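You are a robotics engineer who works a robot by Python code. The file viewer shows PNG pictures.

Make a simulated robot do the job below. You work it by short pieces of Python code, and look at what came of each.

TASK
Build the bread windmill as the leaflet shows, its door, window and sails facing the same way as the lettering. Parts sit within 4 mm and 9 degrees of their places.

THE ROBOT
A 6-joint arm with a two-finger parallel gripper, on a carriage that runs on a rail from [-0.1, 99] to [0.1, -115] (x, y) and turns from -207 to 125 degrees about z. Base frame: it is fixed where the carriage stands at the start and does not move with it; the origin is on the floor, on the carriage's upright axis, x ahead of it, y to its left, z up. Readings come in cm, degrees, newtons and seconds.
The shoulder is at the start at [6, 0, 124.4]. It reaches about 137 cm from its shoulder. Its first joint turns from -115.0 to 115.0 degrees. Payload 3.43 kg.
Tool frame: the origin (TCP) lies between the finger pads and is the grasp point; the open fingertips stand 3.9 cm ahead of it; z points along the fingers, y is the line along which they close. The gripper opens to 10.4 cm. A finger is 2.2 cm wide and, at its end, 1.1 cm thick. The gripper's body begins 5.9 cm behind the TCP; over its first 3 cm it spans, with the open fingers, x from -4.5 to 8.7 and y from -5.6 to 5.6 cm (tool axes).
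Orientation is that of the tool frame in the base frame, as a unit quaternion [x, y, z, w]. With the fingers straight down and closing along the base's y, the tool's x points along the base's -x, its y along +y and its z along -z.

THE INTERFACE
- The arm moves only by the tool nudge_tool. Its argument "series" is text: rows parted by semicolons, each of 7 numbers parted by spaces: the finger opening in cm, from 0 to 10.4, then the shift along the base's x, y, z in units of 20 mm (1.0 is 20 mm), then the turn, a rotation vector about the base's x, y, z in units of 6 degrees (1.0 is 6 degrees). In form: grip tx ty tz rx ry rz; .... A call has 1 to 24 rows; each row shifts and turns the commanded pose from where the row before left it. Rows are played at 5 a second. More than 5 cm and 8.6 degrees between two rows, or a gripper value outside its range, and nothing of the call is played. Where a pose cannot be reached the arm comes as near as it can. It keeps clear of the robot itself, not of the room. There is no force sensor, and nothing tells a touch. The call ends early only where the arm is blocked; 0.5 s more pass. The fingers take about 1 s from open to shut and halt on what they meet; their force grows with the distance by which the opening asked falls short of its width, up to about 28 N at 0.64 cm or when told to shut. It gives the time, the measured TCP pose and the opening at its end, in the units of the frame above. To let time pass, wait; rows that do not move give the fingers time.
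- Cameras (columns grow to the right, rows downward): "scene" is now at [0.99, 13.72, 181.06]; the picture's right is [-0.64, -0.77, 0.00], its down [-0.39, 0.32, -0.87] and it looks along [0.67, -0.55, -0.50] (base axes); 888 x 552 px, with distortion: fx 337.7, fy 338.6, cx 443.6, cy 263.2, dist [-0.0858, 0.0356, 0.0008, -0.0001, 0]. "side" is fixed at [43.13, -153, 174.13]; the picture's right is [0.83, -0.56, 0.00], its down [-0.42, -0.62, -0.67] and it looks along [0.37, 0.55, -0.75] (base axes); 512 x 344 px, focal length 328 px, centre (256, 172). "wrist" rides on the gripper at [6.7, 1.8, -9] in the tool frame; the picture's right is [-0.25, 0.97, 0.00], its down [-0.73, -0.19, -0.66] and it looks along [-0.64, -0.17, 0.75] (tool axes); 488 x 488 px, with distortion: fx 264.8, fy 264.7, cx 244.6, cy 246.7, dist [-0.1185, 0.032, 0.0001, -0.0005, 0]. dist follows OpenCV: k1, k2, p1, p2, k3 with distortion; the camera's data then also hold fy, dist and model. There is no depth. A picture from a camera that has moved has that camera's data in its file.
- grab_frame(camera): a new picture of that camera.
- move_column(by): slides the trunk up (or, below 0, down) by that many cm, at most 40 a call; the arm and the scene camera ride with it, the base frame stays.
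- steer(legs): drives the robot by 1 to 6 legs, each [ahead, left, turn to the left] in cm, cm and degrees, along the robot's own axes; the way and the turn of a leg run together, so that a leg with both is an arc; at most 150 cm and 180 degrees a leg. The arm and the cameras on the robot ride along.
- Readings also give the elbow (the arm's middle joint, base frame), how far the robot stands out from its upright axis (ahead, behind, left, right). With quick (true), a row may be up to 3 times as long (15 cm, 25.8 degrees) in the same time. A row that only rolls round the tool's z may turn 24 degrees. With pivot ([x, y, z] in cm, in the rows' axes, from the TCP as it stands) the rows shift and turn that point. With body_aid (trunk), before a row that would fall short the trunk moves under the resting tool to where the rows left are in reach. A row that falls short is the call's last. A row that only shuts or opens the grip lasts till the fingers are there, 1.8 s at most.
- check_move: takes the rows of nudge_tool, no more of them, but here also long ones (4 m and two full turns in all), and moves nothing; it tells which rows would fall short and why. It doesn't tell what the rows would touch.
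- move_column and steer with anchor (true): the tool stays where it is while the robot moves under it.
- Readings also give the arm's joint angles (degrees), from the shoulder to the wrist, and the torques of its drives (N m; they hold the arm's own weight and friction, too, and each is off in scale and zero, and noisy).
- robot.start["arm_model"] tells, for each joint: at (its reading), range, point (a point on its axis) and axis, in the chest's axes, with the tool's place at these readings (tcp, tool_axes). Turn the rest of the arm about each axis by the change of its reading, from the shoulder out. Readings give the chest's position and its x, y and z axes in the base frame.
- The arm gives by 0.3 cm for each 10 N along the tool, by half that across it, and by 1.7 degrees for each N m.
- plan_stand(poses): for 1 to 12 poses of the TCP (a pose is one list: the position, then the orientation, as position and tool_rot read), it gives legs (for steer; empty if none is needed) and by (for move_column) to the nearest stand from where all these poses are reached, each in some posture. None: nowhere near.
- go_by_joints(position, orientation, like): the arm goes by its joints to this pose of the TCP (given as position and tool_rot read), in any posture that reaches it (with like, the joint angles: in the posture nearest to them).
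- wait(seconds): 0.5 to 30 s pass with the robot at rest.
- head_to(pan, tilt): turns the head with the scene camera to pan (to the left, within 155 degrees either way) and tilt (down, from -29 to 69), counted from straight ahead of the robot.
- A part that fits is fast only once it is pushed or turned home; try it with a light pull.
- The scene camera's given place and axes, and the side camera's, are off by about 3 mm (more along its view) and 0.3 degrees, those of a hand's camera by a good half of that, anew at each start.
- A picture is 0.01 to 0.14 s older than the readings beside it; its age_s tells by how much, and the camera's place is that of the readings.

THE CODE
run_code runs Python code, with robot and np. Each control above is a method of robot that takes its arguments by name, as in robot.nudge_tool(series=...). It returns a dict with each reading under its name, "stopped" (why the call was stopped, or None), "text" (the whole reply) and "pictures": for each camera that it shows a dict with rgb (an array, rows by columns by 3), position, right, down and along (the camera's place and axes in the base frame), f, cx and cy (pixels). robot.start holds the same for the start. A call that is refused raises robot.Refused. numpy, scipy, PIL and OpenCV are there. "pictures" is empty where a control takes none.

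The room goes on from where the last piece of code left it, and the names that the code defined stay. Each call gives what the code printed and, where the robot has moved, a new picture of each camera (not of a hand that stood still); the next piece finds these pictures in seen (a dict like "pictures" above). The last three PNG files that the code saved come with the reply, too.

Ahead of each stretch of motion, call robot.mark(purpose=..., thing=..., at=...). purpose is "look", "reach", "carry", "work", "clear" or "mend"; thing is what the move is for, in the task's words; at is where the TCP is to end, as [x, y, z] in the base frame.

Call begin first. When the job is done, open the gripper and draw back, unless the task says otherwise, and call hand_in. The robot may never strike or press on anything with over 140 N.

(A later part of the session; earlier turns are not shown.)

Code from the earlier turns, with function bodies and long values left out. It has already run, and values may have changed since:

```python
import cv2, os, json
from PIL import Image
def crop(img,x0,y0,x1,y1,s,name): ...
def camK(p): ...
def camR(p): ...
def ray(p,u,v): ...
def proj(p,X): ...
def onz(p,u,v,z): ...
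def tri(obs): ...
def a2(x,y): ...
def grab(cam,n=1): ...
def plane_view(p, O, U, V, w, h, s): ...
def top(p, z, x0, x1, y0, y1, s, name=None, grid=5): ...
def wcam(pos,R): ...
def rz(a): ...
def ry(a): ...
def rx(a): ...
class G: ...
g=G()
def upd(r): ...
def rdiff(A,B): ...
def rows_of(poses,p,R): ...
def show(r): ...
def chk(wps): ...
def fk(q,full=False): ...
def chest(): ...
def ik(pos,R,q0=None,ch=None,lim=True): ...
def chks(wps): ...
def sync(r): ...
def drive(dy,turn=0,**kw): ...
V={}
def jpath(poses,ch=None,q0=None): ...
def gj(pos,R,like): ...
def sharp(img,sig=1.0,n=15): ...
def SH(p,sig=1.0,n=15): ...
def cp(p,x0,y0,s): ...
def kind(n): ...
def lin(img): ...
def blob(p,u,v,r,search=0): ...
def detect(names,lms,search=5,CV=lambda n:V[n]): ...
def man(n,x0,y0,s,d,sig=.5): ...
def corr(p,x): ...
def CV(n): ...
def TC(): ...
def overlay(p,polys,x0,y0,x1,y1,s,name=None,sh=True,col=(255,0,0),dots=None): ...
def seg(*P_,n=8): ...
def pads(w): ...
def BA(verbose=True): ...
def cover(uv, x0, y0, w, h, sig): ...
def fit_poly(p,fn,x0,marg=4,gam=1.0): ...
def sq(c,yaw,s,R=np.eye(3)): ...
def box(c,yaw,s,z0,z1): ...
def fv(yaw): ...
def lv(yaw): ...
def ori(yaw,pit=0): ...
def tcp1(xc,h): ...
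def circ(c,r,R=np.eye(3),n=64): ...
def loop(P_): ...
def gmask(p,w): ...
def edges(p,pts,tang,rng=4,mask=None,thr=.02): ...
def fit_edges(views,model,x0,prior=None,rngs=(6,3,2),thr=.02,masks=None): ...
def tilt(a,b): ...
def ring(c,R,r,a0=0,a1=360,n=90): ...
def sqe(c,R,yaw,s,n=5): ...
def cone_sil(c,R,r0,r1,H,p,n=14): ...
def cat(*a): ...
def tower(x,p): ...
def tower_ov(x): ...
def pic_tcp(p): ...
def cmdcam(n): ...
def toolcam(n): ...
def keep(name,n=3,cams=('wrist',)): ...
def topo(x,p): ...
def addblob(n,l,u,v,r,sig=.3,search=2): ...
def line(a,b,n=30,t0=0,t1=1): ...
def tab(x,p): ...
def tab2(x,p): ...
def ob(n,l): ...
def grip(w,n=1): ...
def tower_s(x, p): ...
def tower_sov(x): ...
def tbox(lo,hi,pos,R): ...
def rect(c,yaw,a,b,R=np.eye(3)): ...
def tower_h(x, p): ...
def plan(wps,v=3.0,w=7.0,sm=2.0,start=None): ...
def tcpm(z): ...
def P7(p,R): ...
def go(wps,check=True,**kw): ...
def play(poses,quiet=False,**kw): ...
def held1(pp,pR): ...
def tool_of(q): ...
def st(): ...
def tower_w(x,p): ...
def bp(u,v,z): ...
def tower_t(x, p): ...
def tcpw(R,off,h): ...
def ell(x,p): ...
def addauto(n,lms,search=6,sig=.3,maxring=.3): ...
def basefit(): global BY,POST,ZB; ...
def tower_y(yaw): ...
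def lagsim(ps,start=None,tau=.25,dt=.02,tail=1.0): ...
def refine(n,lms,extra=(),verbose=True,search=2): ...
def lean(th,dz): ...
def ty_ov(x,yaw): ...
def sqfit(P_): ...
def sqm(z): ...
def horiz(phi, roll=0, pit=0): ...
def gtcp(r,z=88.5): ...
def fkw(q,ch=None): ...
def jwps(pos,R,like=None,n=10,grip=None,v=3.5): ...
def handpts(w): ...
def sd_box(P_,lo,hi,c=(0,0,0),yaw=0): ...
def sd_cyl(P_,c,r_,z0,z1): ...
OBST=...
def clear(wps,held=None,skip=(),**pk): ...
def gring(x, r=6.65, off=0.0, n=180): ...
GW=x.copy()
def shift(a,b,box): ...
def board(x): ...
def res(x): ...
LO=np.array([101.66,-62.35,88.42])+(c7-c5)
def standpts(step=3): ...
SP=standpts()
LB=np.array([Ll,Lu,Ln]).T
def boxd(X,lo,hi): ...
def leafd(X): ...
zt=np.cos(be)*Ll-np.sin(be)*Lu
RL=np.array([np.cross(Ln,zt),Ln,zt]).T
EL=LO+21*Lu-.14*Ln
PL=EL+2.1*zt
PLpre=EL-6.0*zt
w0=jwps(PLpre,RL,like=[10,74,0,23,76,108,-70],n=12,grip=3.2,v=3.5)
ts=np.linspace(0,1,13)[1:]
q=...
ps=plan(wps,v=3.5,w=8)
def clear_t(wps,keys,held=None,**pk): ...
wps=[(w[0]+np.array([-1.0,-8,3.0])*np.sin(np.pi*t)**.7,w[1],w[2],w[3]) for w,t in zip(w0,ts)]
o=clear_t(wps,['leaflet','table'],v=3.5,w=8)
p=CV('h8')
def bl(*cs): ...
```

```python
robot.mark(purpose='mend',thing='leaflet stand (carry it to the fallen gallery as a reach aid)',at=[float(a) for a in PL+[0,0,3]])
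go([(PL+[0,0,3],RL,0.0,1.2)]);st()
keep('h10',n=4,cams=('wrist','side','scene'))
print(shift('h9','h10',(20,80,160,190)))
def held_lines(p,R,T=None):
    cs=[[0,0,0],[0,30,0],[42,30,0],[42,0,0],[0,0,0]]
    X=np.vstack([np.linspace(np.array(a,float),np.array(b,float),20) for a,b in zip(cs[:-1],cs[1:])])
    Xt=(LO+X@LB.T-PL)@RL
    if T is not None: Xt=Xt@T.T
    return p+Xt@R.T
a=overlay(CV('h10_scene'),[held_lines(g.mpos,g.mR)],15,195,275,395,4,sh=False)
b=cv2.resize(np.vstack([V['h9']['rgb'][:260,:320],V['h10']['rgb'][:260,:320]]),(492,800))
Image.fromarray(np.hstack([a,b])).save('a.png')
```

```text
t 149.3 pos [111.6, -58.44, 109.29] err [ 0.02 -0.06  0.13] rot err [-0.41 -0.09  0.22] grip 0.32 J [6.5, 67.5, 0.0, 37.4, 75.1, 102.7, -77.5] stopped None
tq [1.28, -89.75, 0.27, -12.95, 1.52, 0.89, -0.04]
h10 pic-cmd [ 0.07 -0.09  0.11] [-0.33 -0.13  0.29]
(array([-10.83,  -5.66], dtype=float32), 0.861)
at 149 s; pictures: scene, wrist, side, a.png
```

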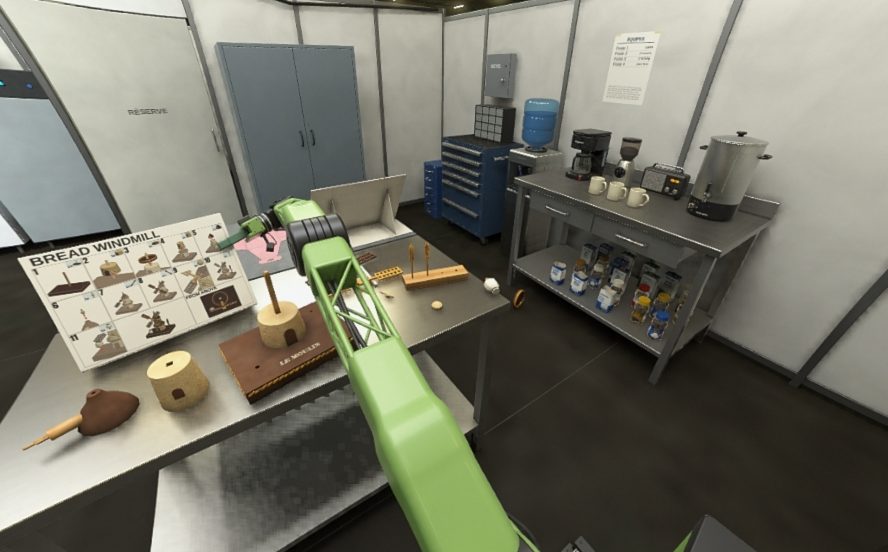

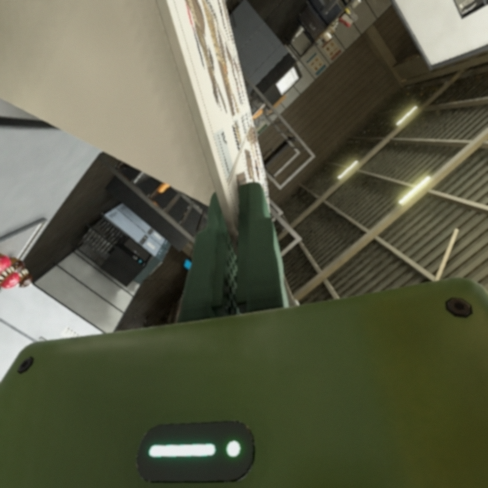

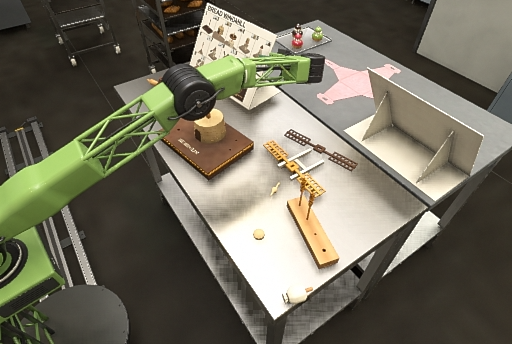

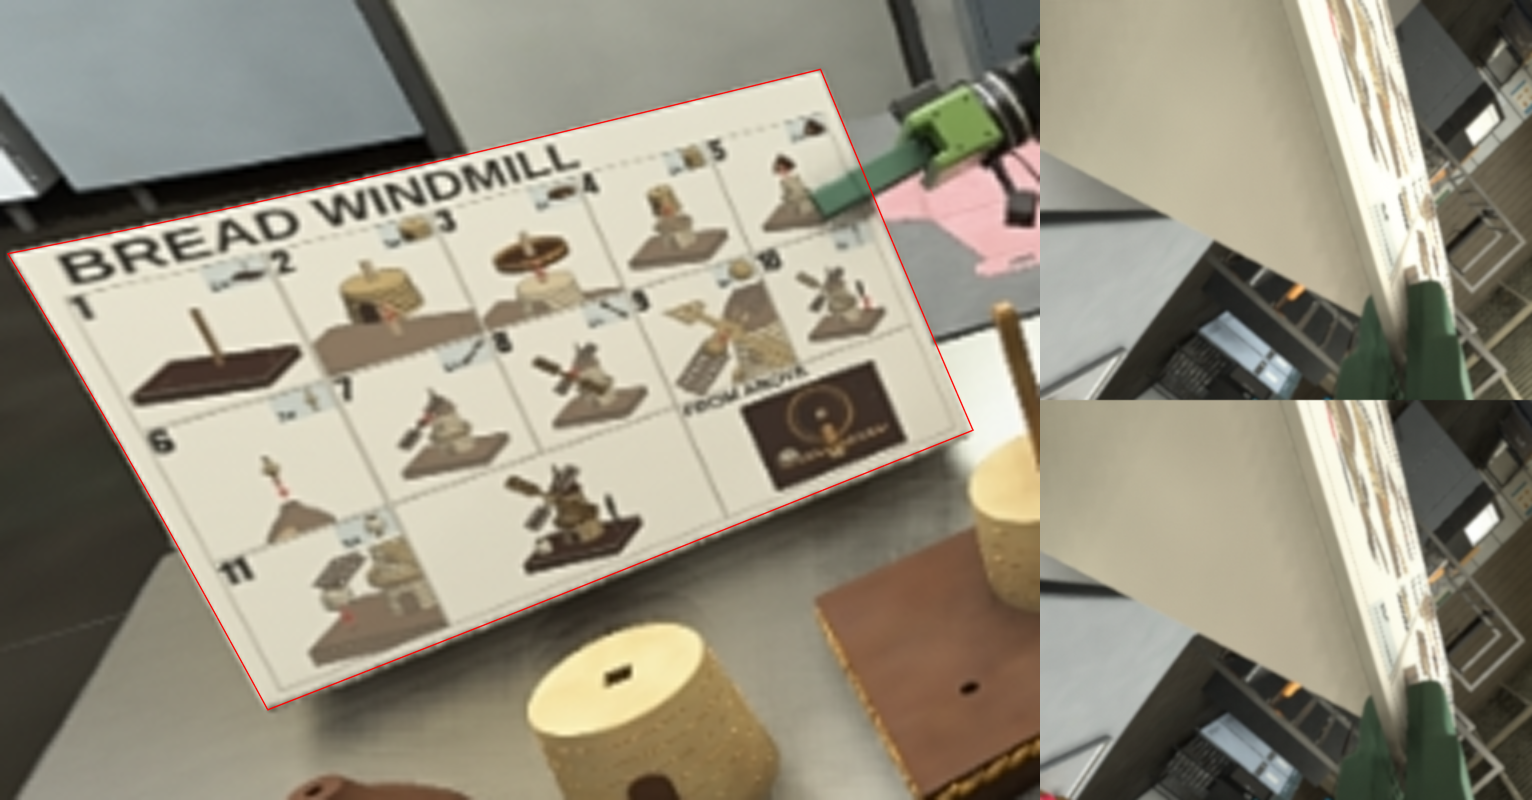

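```python
SPt=(LO+SP@LB.T-PL)@RL
def flat(phi,pit=0,roll=0): return horiz(phi,180+roll,pit)   # tool +y down
OBST.pop('leaflet')
OBST['stand2']=lambda X:boxd(X,[124,-137,87],[150,-86,115])
OBST['table2']=lambda X:boxd(X,[125,-137,0],[200,10,88.5])
OBST['pastry']=lambda X:boxd(X,[135,-45,88],[175,-5,99])
OBST['cap']=lambda X:boxd(X,[73,-33,88],[86,-16,95.5])
OBST['coffee']=lambda X:np.minimum(boxd(X,[36,-310,16.5],[165,-238,60]),np.minimum(boxd(X,[36,-310,60],[165,-232,140]),np.minimum(boxd(X,[36,-243,0],[42,-238,90]),boxd(X,[158,-243,0],[164,-238,90]))))
OBST['floor']=lambda X:X[:,2]
def armpts(q,ch=None):
    c,C=ch if ch else chest();p,Q,J=fk(q,True);out=[]
    for a,b in ((J[1],J[3]),(J[3],J[5])):
        d=(b-a)/np.linalg.norm(b-a);e1=np.cross(d,[0,0,1.]);e1/=np.linalg.norm(e1);e2=np.cross(d,e1)
        for t in np.linspace(0.15,1,9):
            for an in np.linspace(0,2*np.pi,8,endpoint=False): out.append(a+(b-a)*t+8.5*(np.cos(an)*e1+np.sin(an)*e2))
    return c+np.array(out)@C.T
def sweep(qs,held=None,w=0,ch=None,arm=True):
    mins={}
    for i,q in enumerate(qs):
        cc=ch[i] if isinstance(ch,list) else ch
        p,R=fkw(q,cc);H=handpts(w);H=p+(np.vstack([H,held]) if held is not None else H)@R.T
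        if arm: H=np.vstack([H,armpts(q,cc)])
        for k,f in OBST.items():
            m=float(f(H).min())
            if k not in mins or m<mins[k][0]: mins[k]=(round(m,1),i)
    print({k:v for k,v in mins.items() if v[0]<15});return mins
hd0=g.last['robot x, y, heading'][2];c,C=chest()
q0,_=ik(g.pos,g.R)
Pt=np.array([c[0],c[1],0])+fv(hd0)*113+[0,0,127];Rt=flat(hd0)
for lk in ([0,50,0,70,0,-35,90],[0,50,0,70,0,-35,-90]): print(ik(Pt,Rt,lk))
q1,_=ik(Pt,Rt,[0,50,0,70,0,-35,90])
qs=[q0+(q1-q0)*t for t in np.linspace(0,1,21)]
sweep(qs,SPt)
for q in qs[::2]:
    p,R=fkw(q);X=p+SPt@R.T;print(np.round(p),np.round(R[:,2],2),np.round(R[:,1],2),np.round(X.min(0)),np.round(X.max(0)))
```

```text
(array([  2.25,  37.32,   0.  ,  87.37, 164.  ,  34.03, 103.2 ]), 3.5541156772861857)
(array([  0.  ,  37.39,   0.  ,  88.55,  -0.  , -35.94, -90.  ]), 3.9759803224261366e-07)
{'table': (3.1, 0), 'base': (11.2, 1), 'post': (5.3, 1), 't1': (12.5, 0), 'stand2': (4.7, 0), 'table2': (4.9, 0), 'cap': (9.0, 0)}
[112. -58. 109.] [-0.26  0.95 -0.18] [-0.86 -0.14  0.5 ] [ 95. -62.  91.] [121. -18. 117.]
[113. -57. 113.] [-0.11  0.99 -0.06] [-0.67 -0.03  0.74] [ 98. -59.  93.] [122. -15. 123.]
[115. -56. 118.] [0.04 1.   0.05] [-0.38 -0.03  0.92] [ 95. -60.  98.] [132. -12. 126.]
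[116. -56. 121.] [0.2  0.97 0.14] [-0.04 -0.14  0.99] [ 96. -61. 105.] [141. -11. 128.]
[117. -56. 125.] [0.36 0.91 0.22] [ 0.29 -0.33  0.9 ] [100. -62. 114.] [146. -12. 139.]
[118. -57. 127.] [0.51 0.82 0.26] [ 0.54 -0.55  0.64] [102. -62. 120.] [149. -14. 147.]
[119. -59. 129.] [0.66 0.7  0.27] [ 0.65 -0.71  0.26] [103. -62. 120.] [150. -18. 152.]
[118. -61. 130.] [0.78 0.58 0.25] [ 0.62 -0.76 -0.19] [107. -66. 120.] [151. -26. 152.]
[117. -64. 130.] [0.88 0.45 0.19] [ 0.46 -0.65 -0.61] [112. -75. 122.] [157. -36. 150.]
[116. -66. 129.] [0.94 0.32 0.09] [ 0.22 -0.38 -0.9 ] [110. -83. 125.] [160. -39. 149.]
[113. -68. 127.] [ 0.98  0.21 -0.03] [-0.03 -0.   -1.  ] [107. -88. 126.] [158. -43. 144.]
at 149 s; pictures: none, as the robot has not moved
```

```python
q1,_=ik(Pt,Rt,[0,50,0,70,0,-35,-90])
qs=[q0+(q1-q0)*t for t in np.linspace(0,1,21)]
sweep(qs,SPt)
for q in qs[::2]:
    p,R=fkw(q);X=p+SPt@R.T;print(np.round(p),np.round(R[:,2],2),np.round(R[:,1],2),np.round(X.min(0)),np.round(X.max(0)))
# same, but with the shoulder and elbow leading
def qpath(t):
    s=np.clip(t*1.5,0,1);s=s*s*(3-2*s);u=np.clip((t-.12)/.88,0,1)
    q=q0.copy();q[:4]+=(q1-q0)[:4]*s;q[4:]+=(q1-q0)[4:]*u;return q
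qs2=[qpath(t) for t in np.linspace(0,1,21)];sweep(qs2,SPt)
for q in qs2[::2]:
    p,R=fkw(q);X=p+SPt@R.T;print(np.round(p),np.round(R[:,2],2),np.round(R[:,1],2),np.round(X.min(0)),np.round(X.max(0)))
```

```text
{'table': (-2.4, 10), 'base': (12.5, 0), 'post': (5.1, 1), 't1': (12.5, 0), 'stand2': (-1.9, 17), 'table2': (-18.5, 9), 'pastry': (-3.0, 10), 'cap': (9.0, 0)}
[112. -58. 109.] [-0.26  0.95 -0.18] [-0.86 -0.14  0.5 ] [ 95. -62.  91.] [121. -18. 117.]
[114. -58. 107.] [-0.08  0.93 -0.37] [-0.89  0.1   0.45] [104. -63.  81.] [124. -17. 116.]
[116. -58. 105.] [ 0.09  0.84 -0.54] [-0.89  0.31  0.33] [107. -68.  72.] [133. -19. 114.]
[117. -60. 104.] [ 0.25  0.7  -0.67] [-0.87  0.46  0.16] [109. -74.  66.] [141. -24. 113.]
[118. -63. 104.] [ 0.41  0.53 -0.74] [-0.83  0.55 -0.06] [111. -79.  63.] [148. -32. 112.]
[119. -65. 105.] [ 0.56  0.36 -0.75] [-0.77  0.57 -0.3 ] [113. -83.  65.] [154. -39. 113.]
[119. -68. 108.] [ 0.69  0.2  -0.69] [-0.68  0.52 -0.53] [115. -86.  72.] [159. -46. 115.]
[119. -69. 111.] [ 0.82  0.09 -0.57] [-0.55  0.41 -0.73] [117. -88.  82.] [161. -50. 119.]
[118. -70. 116.] [ 0.91  0.03 -0.4 ] [-0.39  0.27 -0.88] [115. -90.  96.] [162. -52. 128.]
[116. -69. 122.] [ 0.98  0.03 -0.21] [-0.21  0.13 -0.97] [112. -90. 111.] [160. -50. 136.]
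[112. -67. 127.] [ 1.    0.09 -0.  ] [-0. -0. -1.] [108. -88. 127.] [157. -46. 144.]
{'table': (-2.4, 13), 'base': (4.7, 10), 'post': (5.1, 1), 't1': (8.9, 9), 't2': (14.2, 2), 'stand2': (0.2, 18), 'table2': (-9.9, 14), 'pastry': (0.2, 14), 'cap': (7.2, 2)}
[112. -58. 109.] [-0.26  0.95 -0.18] [-0.86 -0.14  0.5 ] [ 95. -62.  91.] [121. -18. 117.]
[110. -58. 110.] [-0.27  0.95 -0.17] [-0.84 -0.14  0.52] [ 93. -61.  92.] [119. -17. 119.]
[111. -56. 109.] [-0.13  0.93 -0.34] [-0.86  0.07  0.5 ] [ 99. -62.  85.] [120. -15. 118.]
[109. -56. 108.] [ 0.03  0.84 -0.55] [-0.87  0.29  0.4 ] [ 99. -66.  75.] [124. -17. 117.]
[106. -57. 108.] [ 0.17  0.68 -0.72] [-0.86  0.45  0.22] [ 97. -71.  69.] [127. -22. 116.]
[103. -60. 108.] [ 0.31  0.49 -0.81] [-0.85  0.52 -0.01] [ 95. -76.  66.] [130. -29. 116.]
[103. -63. 109.] [ 0.48  0.3  -0.82] [-0.81  0.51 -0.29] [ 97. -80.  67.] [135. -37. 117.]
[106. -66. 112.] [ 0.68  0.15 -0.72] [-0.7   0.43 -0.57] [103. -84.  76.] [145. -45. 118.]
[109. -68. 116.] [ 0.85  0.06 -0.53] [-0.52  0.29 -0.8 ] [107. -88.  90.] [153. -49. 126.]
[112. -68. 121.] [ 0.96  0.04 -0.27] [-0.28  0.14 -0.95] [108. -89. 107.] [156. -49. 135.]
[112. -67. 127.] [ 1.    0.09 -0.  ] [-0. -0. -1.] [108. -88. 127.] [157. -46. 144.]
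at 149 s; pictures: none, as the robot has not moved
```

```python
qm=np.array([0,42,0,52,85,18,-84.])
for a,b in ((q0,qm),(qm,q1)):
    qs=[a+(b-a)*t for t in np.linspace(0,1,21)];sweep(qs,SPt)
    for q in qs[::4]:
        p,R=fkw(q);X=p+SPt@R.T;print(np.round(p),np.round(R[:,2],2),np.round(R[:,1],2),np.round(X.min(0)),np.round(X.max(0)))
```

```text
{'table': (3.1, 0), 'base': (12.5, 0), 'post': (5.1, 1), 't1': (12.5, 0), 'stand2': (4.7, 0), 'table2': (4.9, 0), 'pastry': (0.3, 5), 'cap': (9.0, 0)}
[112. -58. 109.] [-0.26  0.95 -0.18] [-0.86 -0.14  0.5 ] [ 95. -62.  91.] [121. -18. 117.]
[116. -55. 116.] [ 0.02  0.97 -0.23] [-0.92  0.11  0.39] [107. -59.  95.] [131. -16. 124.]
[119. -54. 123.] [ 0.3   0.92 -0.24] [-0.89  0.36  0.27] [113. -61. 101.] [146. -16. 132.]
[121. -55. 130.] [ 0.56  0.8  -0.21] [-0.79  0.59  0.17] [117. -65. 109.] [157. -20. 140.]
[122. -56. 138.] [ 0.77  0.62 -0.16] [-0.62  0.78  0.09] [120. -70. 117.] [164. -30. 150.]
[121. -60. 146.] [ 0.91  0.39 -0.09] [-0.39  0.92  0.04] [118. -75. 125.] [165. -42. 160.]
{'post': (9.0, 20), 'stand2': (3.0, 12)}
[121. -60. 146.] [ 0.91  0.39 -0.09] [-0.39  0.92  0.04] [118. -75. 125.] [165. -42. 160.]
[121. -64. 139.] [ 0.95  0.21 -0.23] [-0.26  0.93 -0.27] [118. -83. 117.] [164. -50. 148.]
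[120. -67. 134.] [ 0.97  0.04 -0.25] [-0.18  0.8  -0.57] [117. -88. 113.] [162. -55. 142.]
[118. -69. 131.] [ 0.98 -0.05 -0.19] [-0.13  0.57 -0.81] [115. -88. 116.] [160. -57. 138.]
[116. -69. 129.] [ 1.   -0.03 -0.09] [-0.08  0.28 -0.96] [112. -89. 121.] [158. -54. 142.]
[112. -67. 127.] [ 1.    0.09 -0.  ] [-0. -0. -1.] [108. -88. 127.] [157. -46. 144.]
at 149 s; pictures: none, as the robot has not moved
```

```python
robot.mark(purpose='mend',thing='leaflet stand (carry it to the fallen gallery as a reach aid)',at=[float(a) for a in Pt+[0,0,16]])
r=robot.move_column(by=16);sync(r);show(r)
pm,Rm=fkw(qm);gj(pm,Rm,qm)
p1,R1=fkw(q1);gj(p1,R1,q1);st()
keep('h11',n=4,cams=('wrist','side','scene'))
overlay(CV('h11'),[held_lines(*tool_of(CV('h11')))[30:70]],0,0,488,488,2,'a.png',sh=False)
```

```text
t 151.6 pos [111.61, -58.45, 125.17] err [0. 0. 0.] rot err [0. 0. 0.] grip 0.32 J [6.5, 67.5, 0.0, 37.4, 75.4, 102.7, -77.6] stopped None
t 155.6 pos [120.96, -59.56, 161.69] err [-0.08 -0.02 -0.25] rot err [0.12 0.45 0.26] grip 0.28 J [0.2, 41.8, 0.0, 52.3, 84.1, 18.1, -83.0] stopped None
Traceback (most recent call last):
  File "code112", line 5, in <module>
    p1,R1=fkw(q1);gj(p1,R1,q1);st()
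                  ~~^^^^^^^^^^
  File "code10", line 3, in gj
    r=robot.go_by_joints(position=[float(a) for a in pos],orientation=[float(a) for a in Rot.from_matrix(R).as_quat()],like=[float(a) for a in like])
Refused: it found no way there; nothing moved
at 156 s; pictures: scene, wrist, side
```

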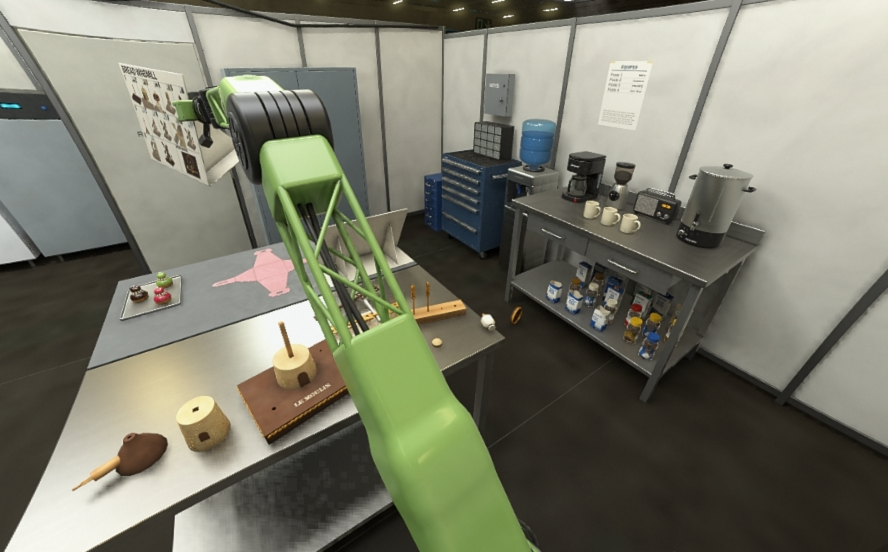

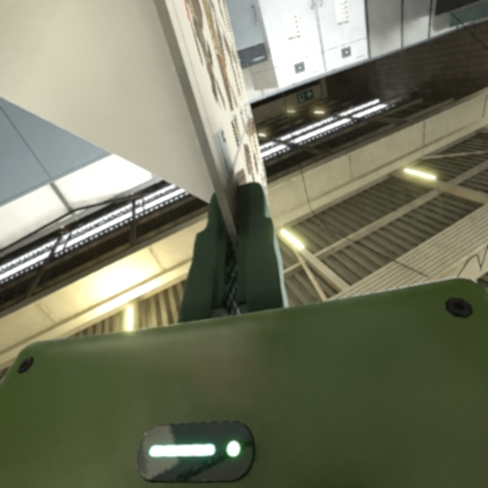

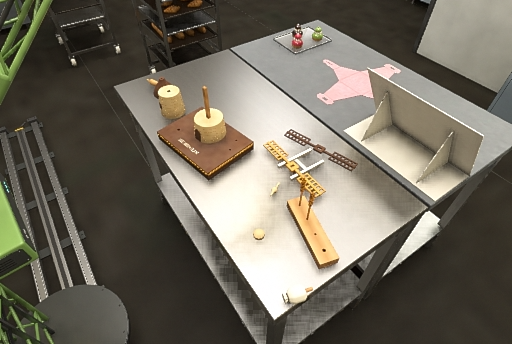

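```python
qa=np.array(g.last['joint angles'],float)
def sm3(x): x=np.clip(x,0,1);return x*x*(3-2*x)
def qp(t):
    q=qa.copy();a=sm3(t/.55);b=sm3((t-.4)/.6)
    q[4]=qa[4]*(1-a);q[6]=qa[6]+(q1[6]-qa[6])*a;q[0]=0
    q[5]=qa[5]+(q1[5]-qa[5])*b;q[1:4]=qa[1:4]+(q1-qa)[1:4]*b;return q
qs=[qp(t) for t in np.linspace(0,1,25)];sweep(qs,SPt)
ps=[(*fkw(q),0.0) for q in qs[1:]]
print(max(np.linalg.norm(rdiff(a[1],b[1])) for a,b in zip(ps[:-1],ps[1:])),max(np.linalg.norm(a[0]-b[0]) for a,b in zip(ps[:-1],ps[1:])))
print(robot.check_move(series='; '.join(rows_of(ps,g.pos,g.R)))['text'])
print(ps[0][0],g.pos)
```

```text
{}
10.293566399484586 1.6616504894117239
every row is in reach
[120.86 -59.55 161.73] [121.04 -59.54 161.94]
at 156 s; pictures: scene, wrist, side
```

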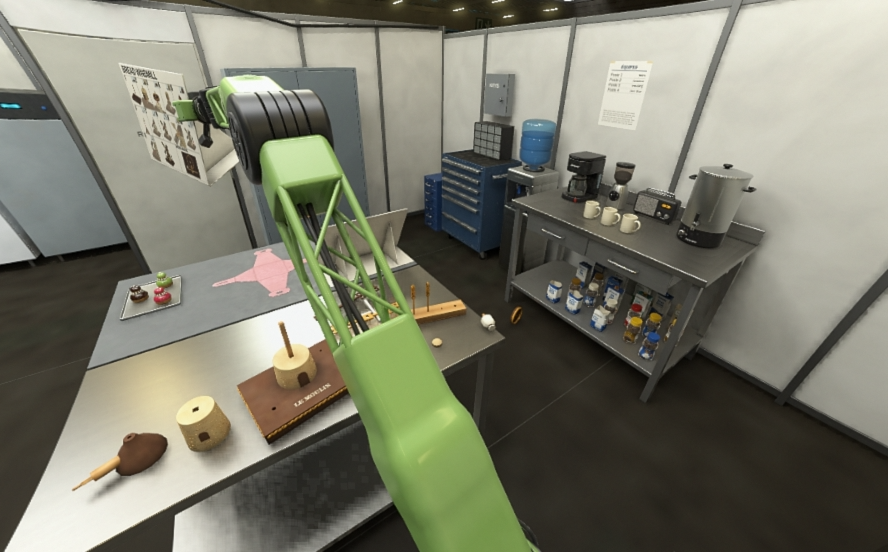

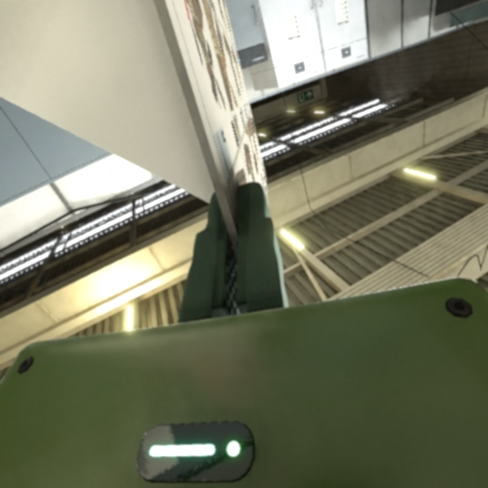

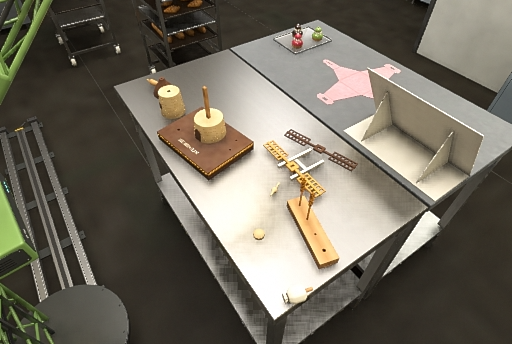

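```python
wps=[(p_,R_,0.0,2.2) for p_,R_,_ in ps]
print(len(plan(wps,w=7.5)))
go(wps,w=7.5);st()
keep('h11',n=4,cams=('wrist','side','scene'))
overlay(CV('h11'),[held_lines(*tool_of(CV('h11')))[30:70]],0,0,488,488,2,'a.png',sh=False)
```

```text
21
t 160.2 pos [112.42, -66.95, 143.23] err [-0.15  0.01  0.11] rot err [0.37 0.53 0.03] grip 0.32 J [0.3, 37.2, 0.0, 88.6, -0.2, -35.3, -89.5] stopped None
tq [1.27, -68.91, 0.13, -13.34, -0.43, -2.65, -0.2]
h11 pic-cmd [-0.01 -0.25  0.16] [0.26 0.76 0.01]
at 160 s; pictures: scene, wrist, side, a.png
```

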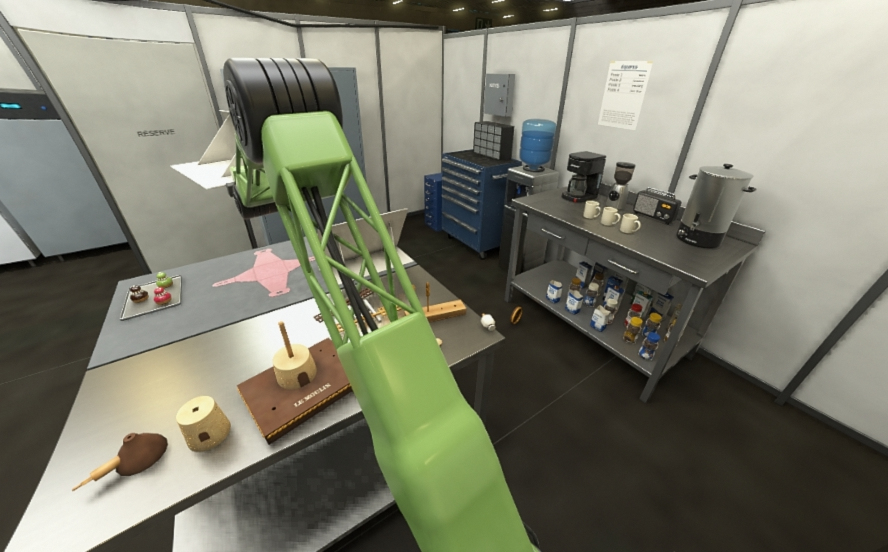

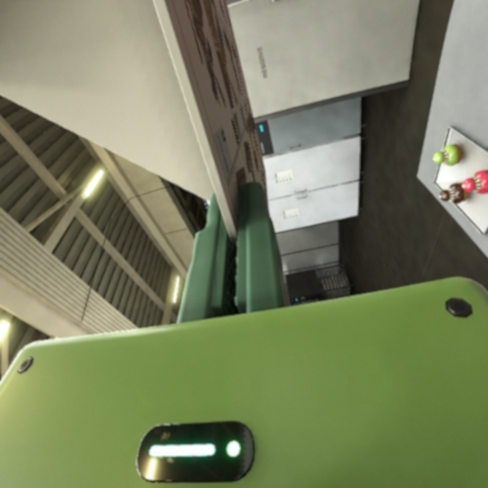

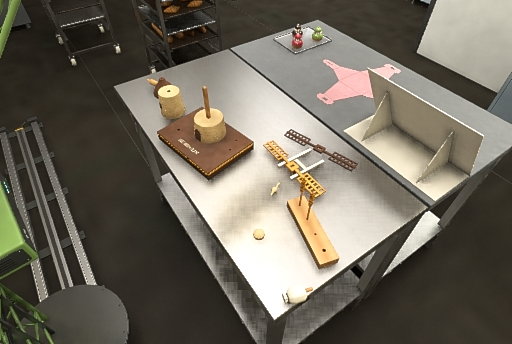

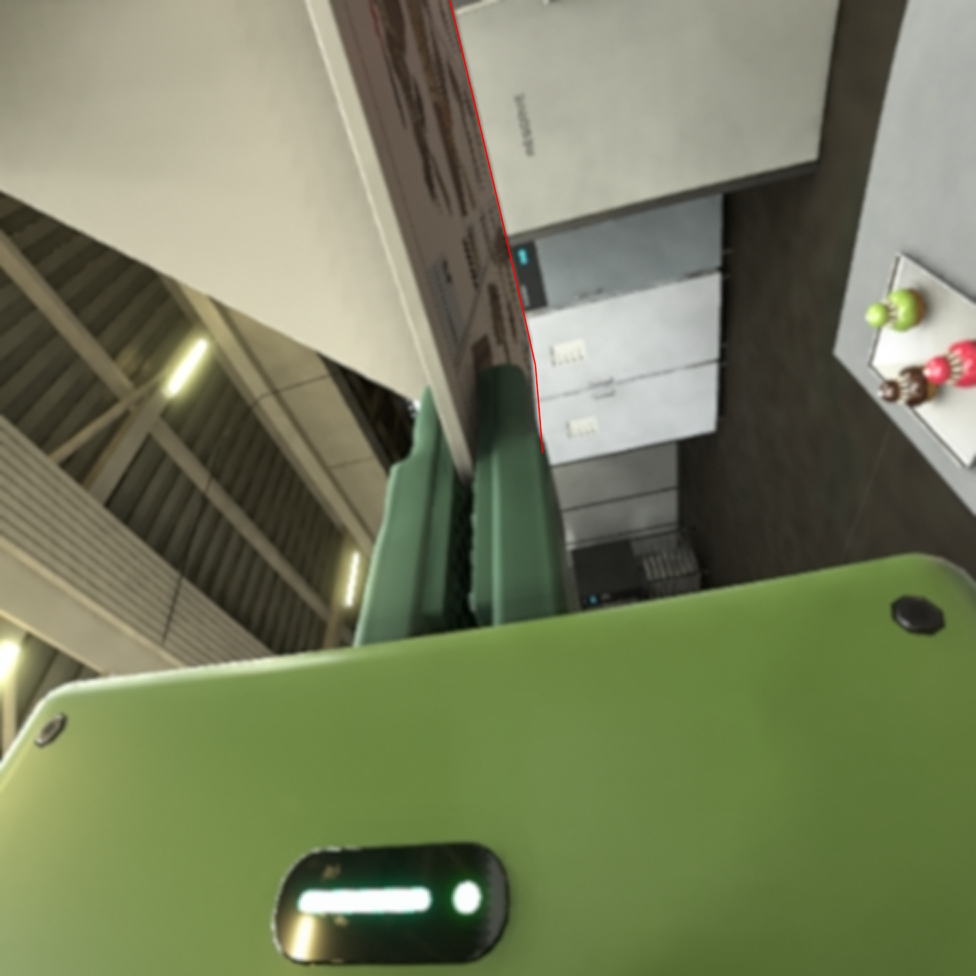

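```python
qn=np.array(g.last['joint angles'],float);c,C=chest();h0=g.last['robot x, y, heading'][2]
HD=-39.0
chs=[(np.array([0.15,c[1]+(-115-c[1])*t,c[2]-17]),rz(h0+(HD-h0)*t)) for t in np.linspace(0,1,25)]
chs+=[(np.array([0.15,-115,z]),rz(HD)) for z in np.linspace(c[2]-17,38.45,25)]
OBST['sidecam']=lambda X:np.linalg.norm(X-[43.1,-153,174.1],axis=1)
m=sweep([qn]*50,SPt,ch=chs)
assert min(v[0] for v in m.values())>4
pe,_=fkw(qn,chs[-1]);print(pe)
robot.mark(purpose='mend',thing='leaflet stand (carry it to the fallen gallery as a reach aid)',at=[float(a) for a in pe])
r=robot.move_column(by=-17);sync(r);show(r)
drive(-115.3-c[1],HD-h0)
print(g.last['text'])
```

```text
{'post': (8.7, 0), 'stand2': (10.6, 3), 'coffee': (8.7, 24)}
[  87.56 -186.44   67.27]
t 162.9 pos [112.53, -67.13, 126.17] err [0. 0. 0.] rot err [0. 0. 0.] grip 0.32 J [0.3, 37.3, 0.0, 88.6, -0.2, -36.0, -89.8] stopped None
drive [0.1, -111.66, -39.8] [86.54, -184.5, 126.22] None 0.32
time: 166.1
position: [86.54, -184.5, 126.22]
tool_rot: [-0.299, 0.641, -0.64, 0.299]
grip_width: 0.32
joint angles: [0.3, 37.3, 0.0, 88.6, -0.2, -35.8, -89.8]
joint torques: [2.7, -66.96, 0.1, -12.69, -0.36, -3.08, -0.13]
elbow: [39.66, -144.71, 149.6]
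trunk travel left (down, up): [-58.9, 40.1]
robot x, y, heading: [0.1, -111.66, -39.8]
stands out: [115.1, 160.2, 188.1, 28.8]
chest position: [0.27, -111.69, 97.55]
chest axes: [[0.7683, -0.6401, -0.0001], [0.6401, 0.7683, 0.0], [0.0, -0.0001, 1.0]]
head pan, tilt: [-39.4, 29.9]
cut short: leg 1
at 166 s; pictures: scene, wrist, side
```

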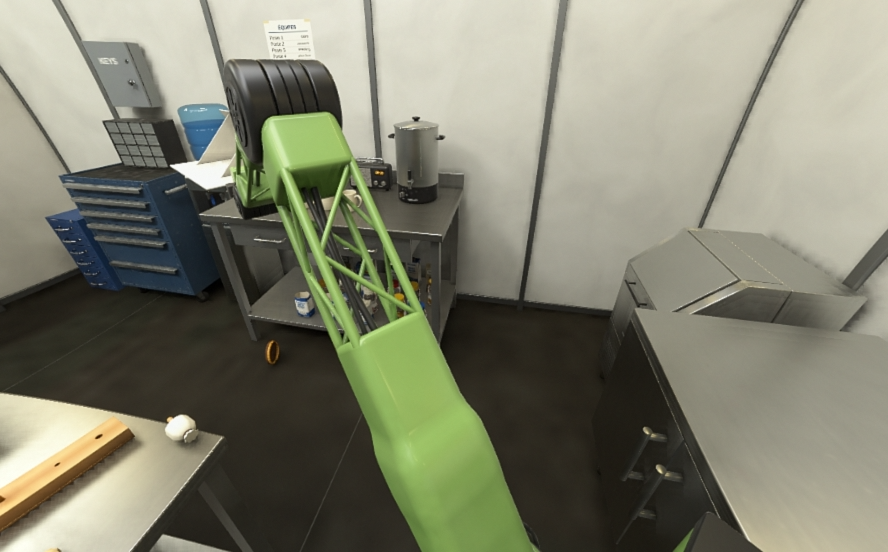

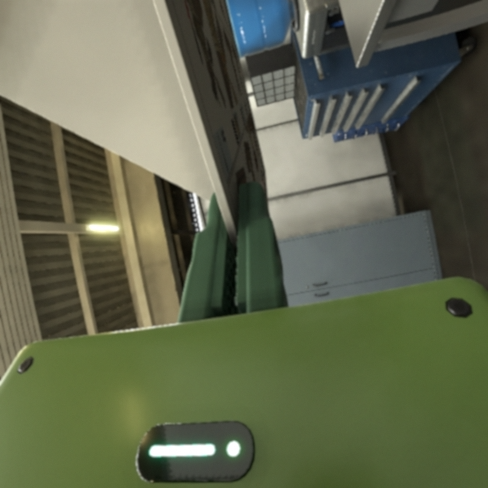

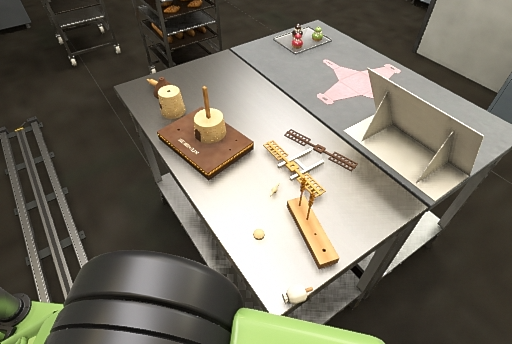

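```python
drive(-3.6,0);print(g.last['text'][-200:])
r=robot.move_column(by=-40);sync(r);show(r);print(r['chest position'],r['trunk travel left (down, up)'])
r=robot.move_column(by=float(r['trunk travel left (down, up)'][0]));sync(r);show(r);print(r['text'])
keep('h12',n=6,cams=('wrist','scene'))
```

```text
drive [0.0, -114.61, -39.8] [86.57, -187.22, 126.05] None 0.32
 -114.61, -39.8]
stands out: [115.0, 162.0, 190.3, 26.6]
chest position: [0.1, -114.6, 97.46]
chest axes: [[0.7684, -0.64, -0.0001], [0.64, 0.7684, 0.0], [0.0, 0.0, 1.0]]
head pan, tilt: [-39.4, 29.9]
t 172.8 pos [86.54, -187.36, 86.13] err [0. 0. 0.] rot err [0. 0. 0.] grip 0.32 J [0.3, 37.4, 0.0, 88.8, -0.2, -36.2, -89.8] stopped None
[0.26, -114.64, 57.73] [-18.9, 80.1]
t 175.7 pos [86.62, -187.33, 67.29] err [0. 0. 0.] rot err [0. 0. 0.] grip 0.32 J [0.3, 37.3, 0.0, 88.7, -0.2, -36.0, -89.8] stopped None
time: 175.7
position: [86.62, -187.33, 67.29]
tool_rot: [-0.299, 0.641, -0.64, 0.299]
grip_width: 0.32
joint angles: [0.3, 37.3, 0.0, 88.7, -0.2, -36.0, -89.8]
joint torques: [1.74, -68.64, 0.3, -13.33, -0.46, -2.49, -0.11]
elbow: [39.63, -147.79, 90.67]
trunk travel left (down, up): [0.0, 99.0]
robot x, y, heading: [0.0, -114.61, -39.8]
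stands out: [115.0, 162.0, 190.3, 26.6]
chest position: [0.22, -114.68, 38.53]
chest axes: [[0.7684, -0.64, -0.0002], [0.64, 0.7684, 0.0], [0.0001, -0.0001, 1.0]]
head pan, tilt: [-39.4, 29.9]
h12 pic-cmd [-0.    0.02 -0.06] [ 0.07  0.11 -0.03]
at 176 s; pictures: scene, wrist, side
```

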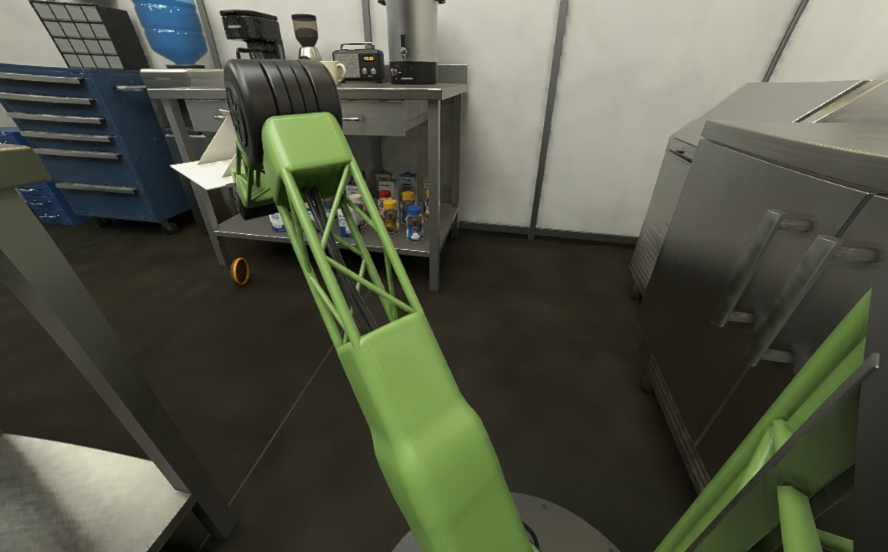

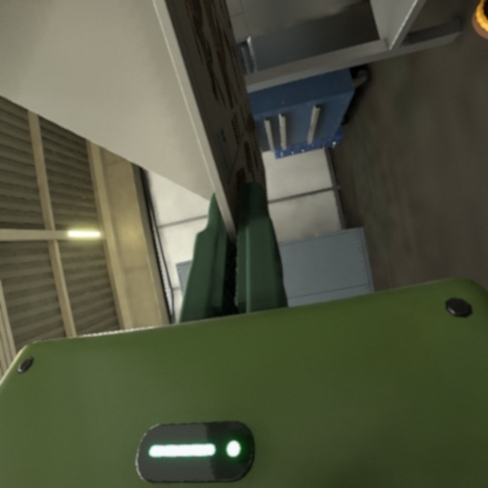

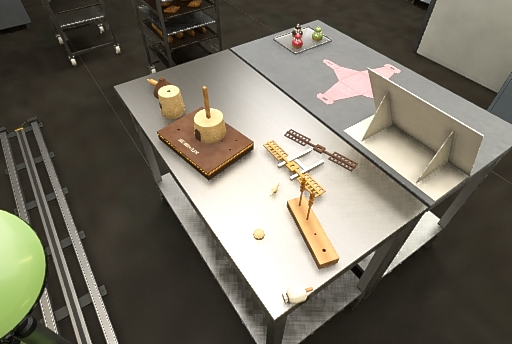

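```python
def bpose(P_,phi,ref=(5,0.15,41.9),pit=0,roll=0):
    R=flat(phi,pit,roll);return np.array(P_,float)-R@np.array(ref),R
WC=np.array([137.8,-225.3,7.0]);WH=-76.0
OBST['wheel']=lambda X:sd_box(X,[-7,-1,0],[7,1,14],[WC[0],WC[1],0],WH)
OBST['legs']=lambda X:np.minimum(boxd(X,[64,-132,0],[69,-126,85]),np.minimum(boxd(X,[64,-132,15],[200,-10,21]),boxd(X,[118,-136,0],[133,-126,85])))
ph,Rh_=bpose([137.0,-226.0,19.0],-34)
print(ph,ik(ph,Rh_),ph+Rh_@np.array([11.8,0,43.3]))
q0,_=ik(g.pos,g.R);q1,_=ik(ph,Rh_)
pm=np.array([ph[0]-12*np.cos(np.radians(-39)),ph[1]-12*np.sin(np.radians(-39)),24])
wps=[(pm,flat(-35),0.0,4.5),(ph,Rh_,0.0,2.5)]
ps=plan(wps,sm=4);qs=[];q=q0
for p_,R_,_ in ps:
    q,e=ik(p_,R_,q);qs.append(q)
print(np.round(qs[::2]));sweep(qs,SPt)
print(robot.check_move(series='; '.join(rows_of(ps,g.pos,g.R)))['text'])
```

```text
[ 105.06 -198.42   19.15] (array([ -0.32,  80.39,   0.  ,  50.07,  -8.41, -40.76, -83.61]), 1.8075075233499728e-06) [ 134.36 -232.42   19.15]
[[  0.  38.   0.  89.  -0. -36. -90.]
 [  0.  40.   0.  89.  -1. -39. -89.]
 [  0.  45.   0.  90.  -2. -44. -89.]
 [ -0.  51.   0.  89.  -3. -49. -88.]
 [ -0.  57.   0.  86.  -4. -53. -88.]
 [ -0.  63.   0.  82.  -4. -56. -87.]
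 [ -0.  69.   0.  76.  -5. -55. -87.]
 [ -0.  73.   0.  67.  -6. -50. -86.]
 [ -0.  77.   0.  57.  -7. -45. -85.]
 [ -0.  80.   0.  51.  -8. -41. -84.]]
{'coffee': (5.2, 19), 'floor': (12.2, 19), 'wheel': (5.0, 19)}
every row is in reach
at 176 s; pictures: scene, wrist, side
```

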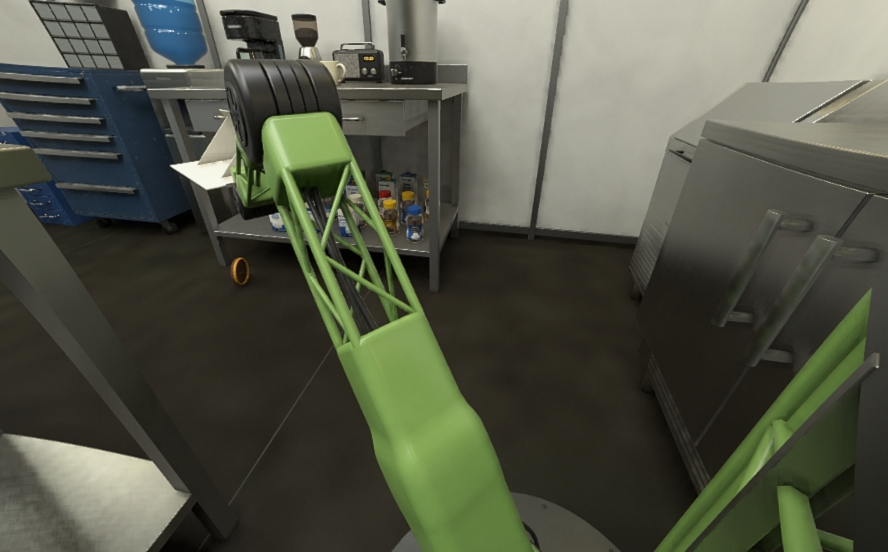

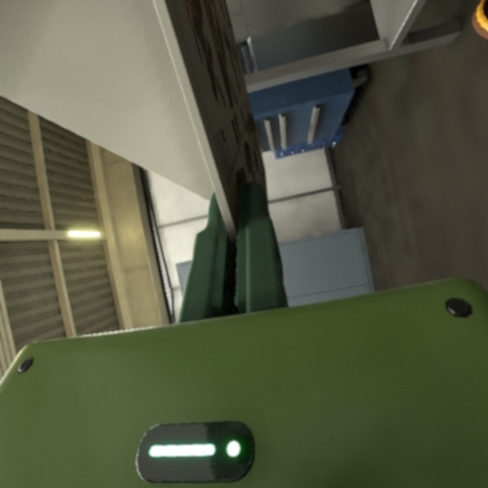

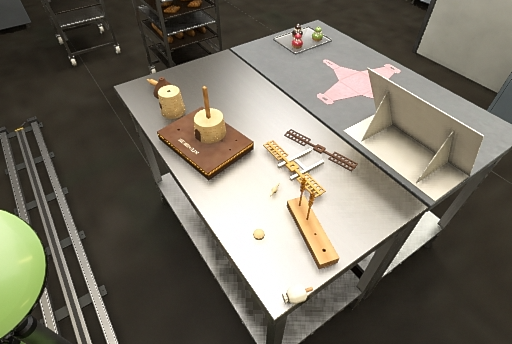

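```python
robot.mark(purpose='mend',thing='gallery (roll it back within reach under the leaflet board)',at=[float(a) for a in ph])
go(wps,sm=4);st()
keep('h13',n=8,cams=('wrist','scene'))
p=CV('h13')
overlay(p,[gring(GW),held_lines(*tool_of(p))[38:62]],200,0,400,150,7,'a.png',sh=False)
crop(V['h13_scene']['rgb'],170,190,330,320,7,'b.png')
```

```text
t 180.5 pos [105.05, -198.42, 19.03] err [-0.01  0.   -0.12] rot err [-0.37  0.17  0.21] grip 0.32 J [-0.3, 80.5, 0.0, 50.0, -8.7, -41.0, -83.6] stopped None
tq [1.54, -94.2, -0.08, -12.09, -0.48, -2.56, -0.16]
h13 pic-cmd [-0.1  -0.01  0.04] [-0.18  0.13  0.07]
at 181 s; pictures: scene, wrist, side, a.png, b.png
```

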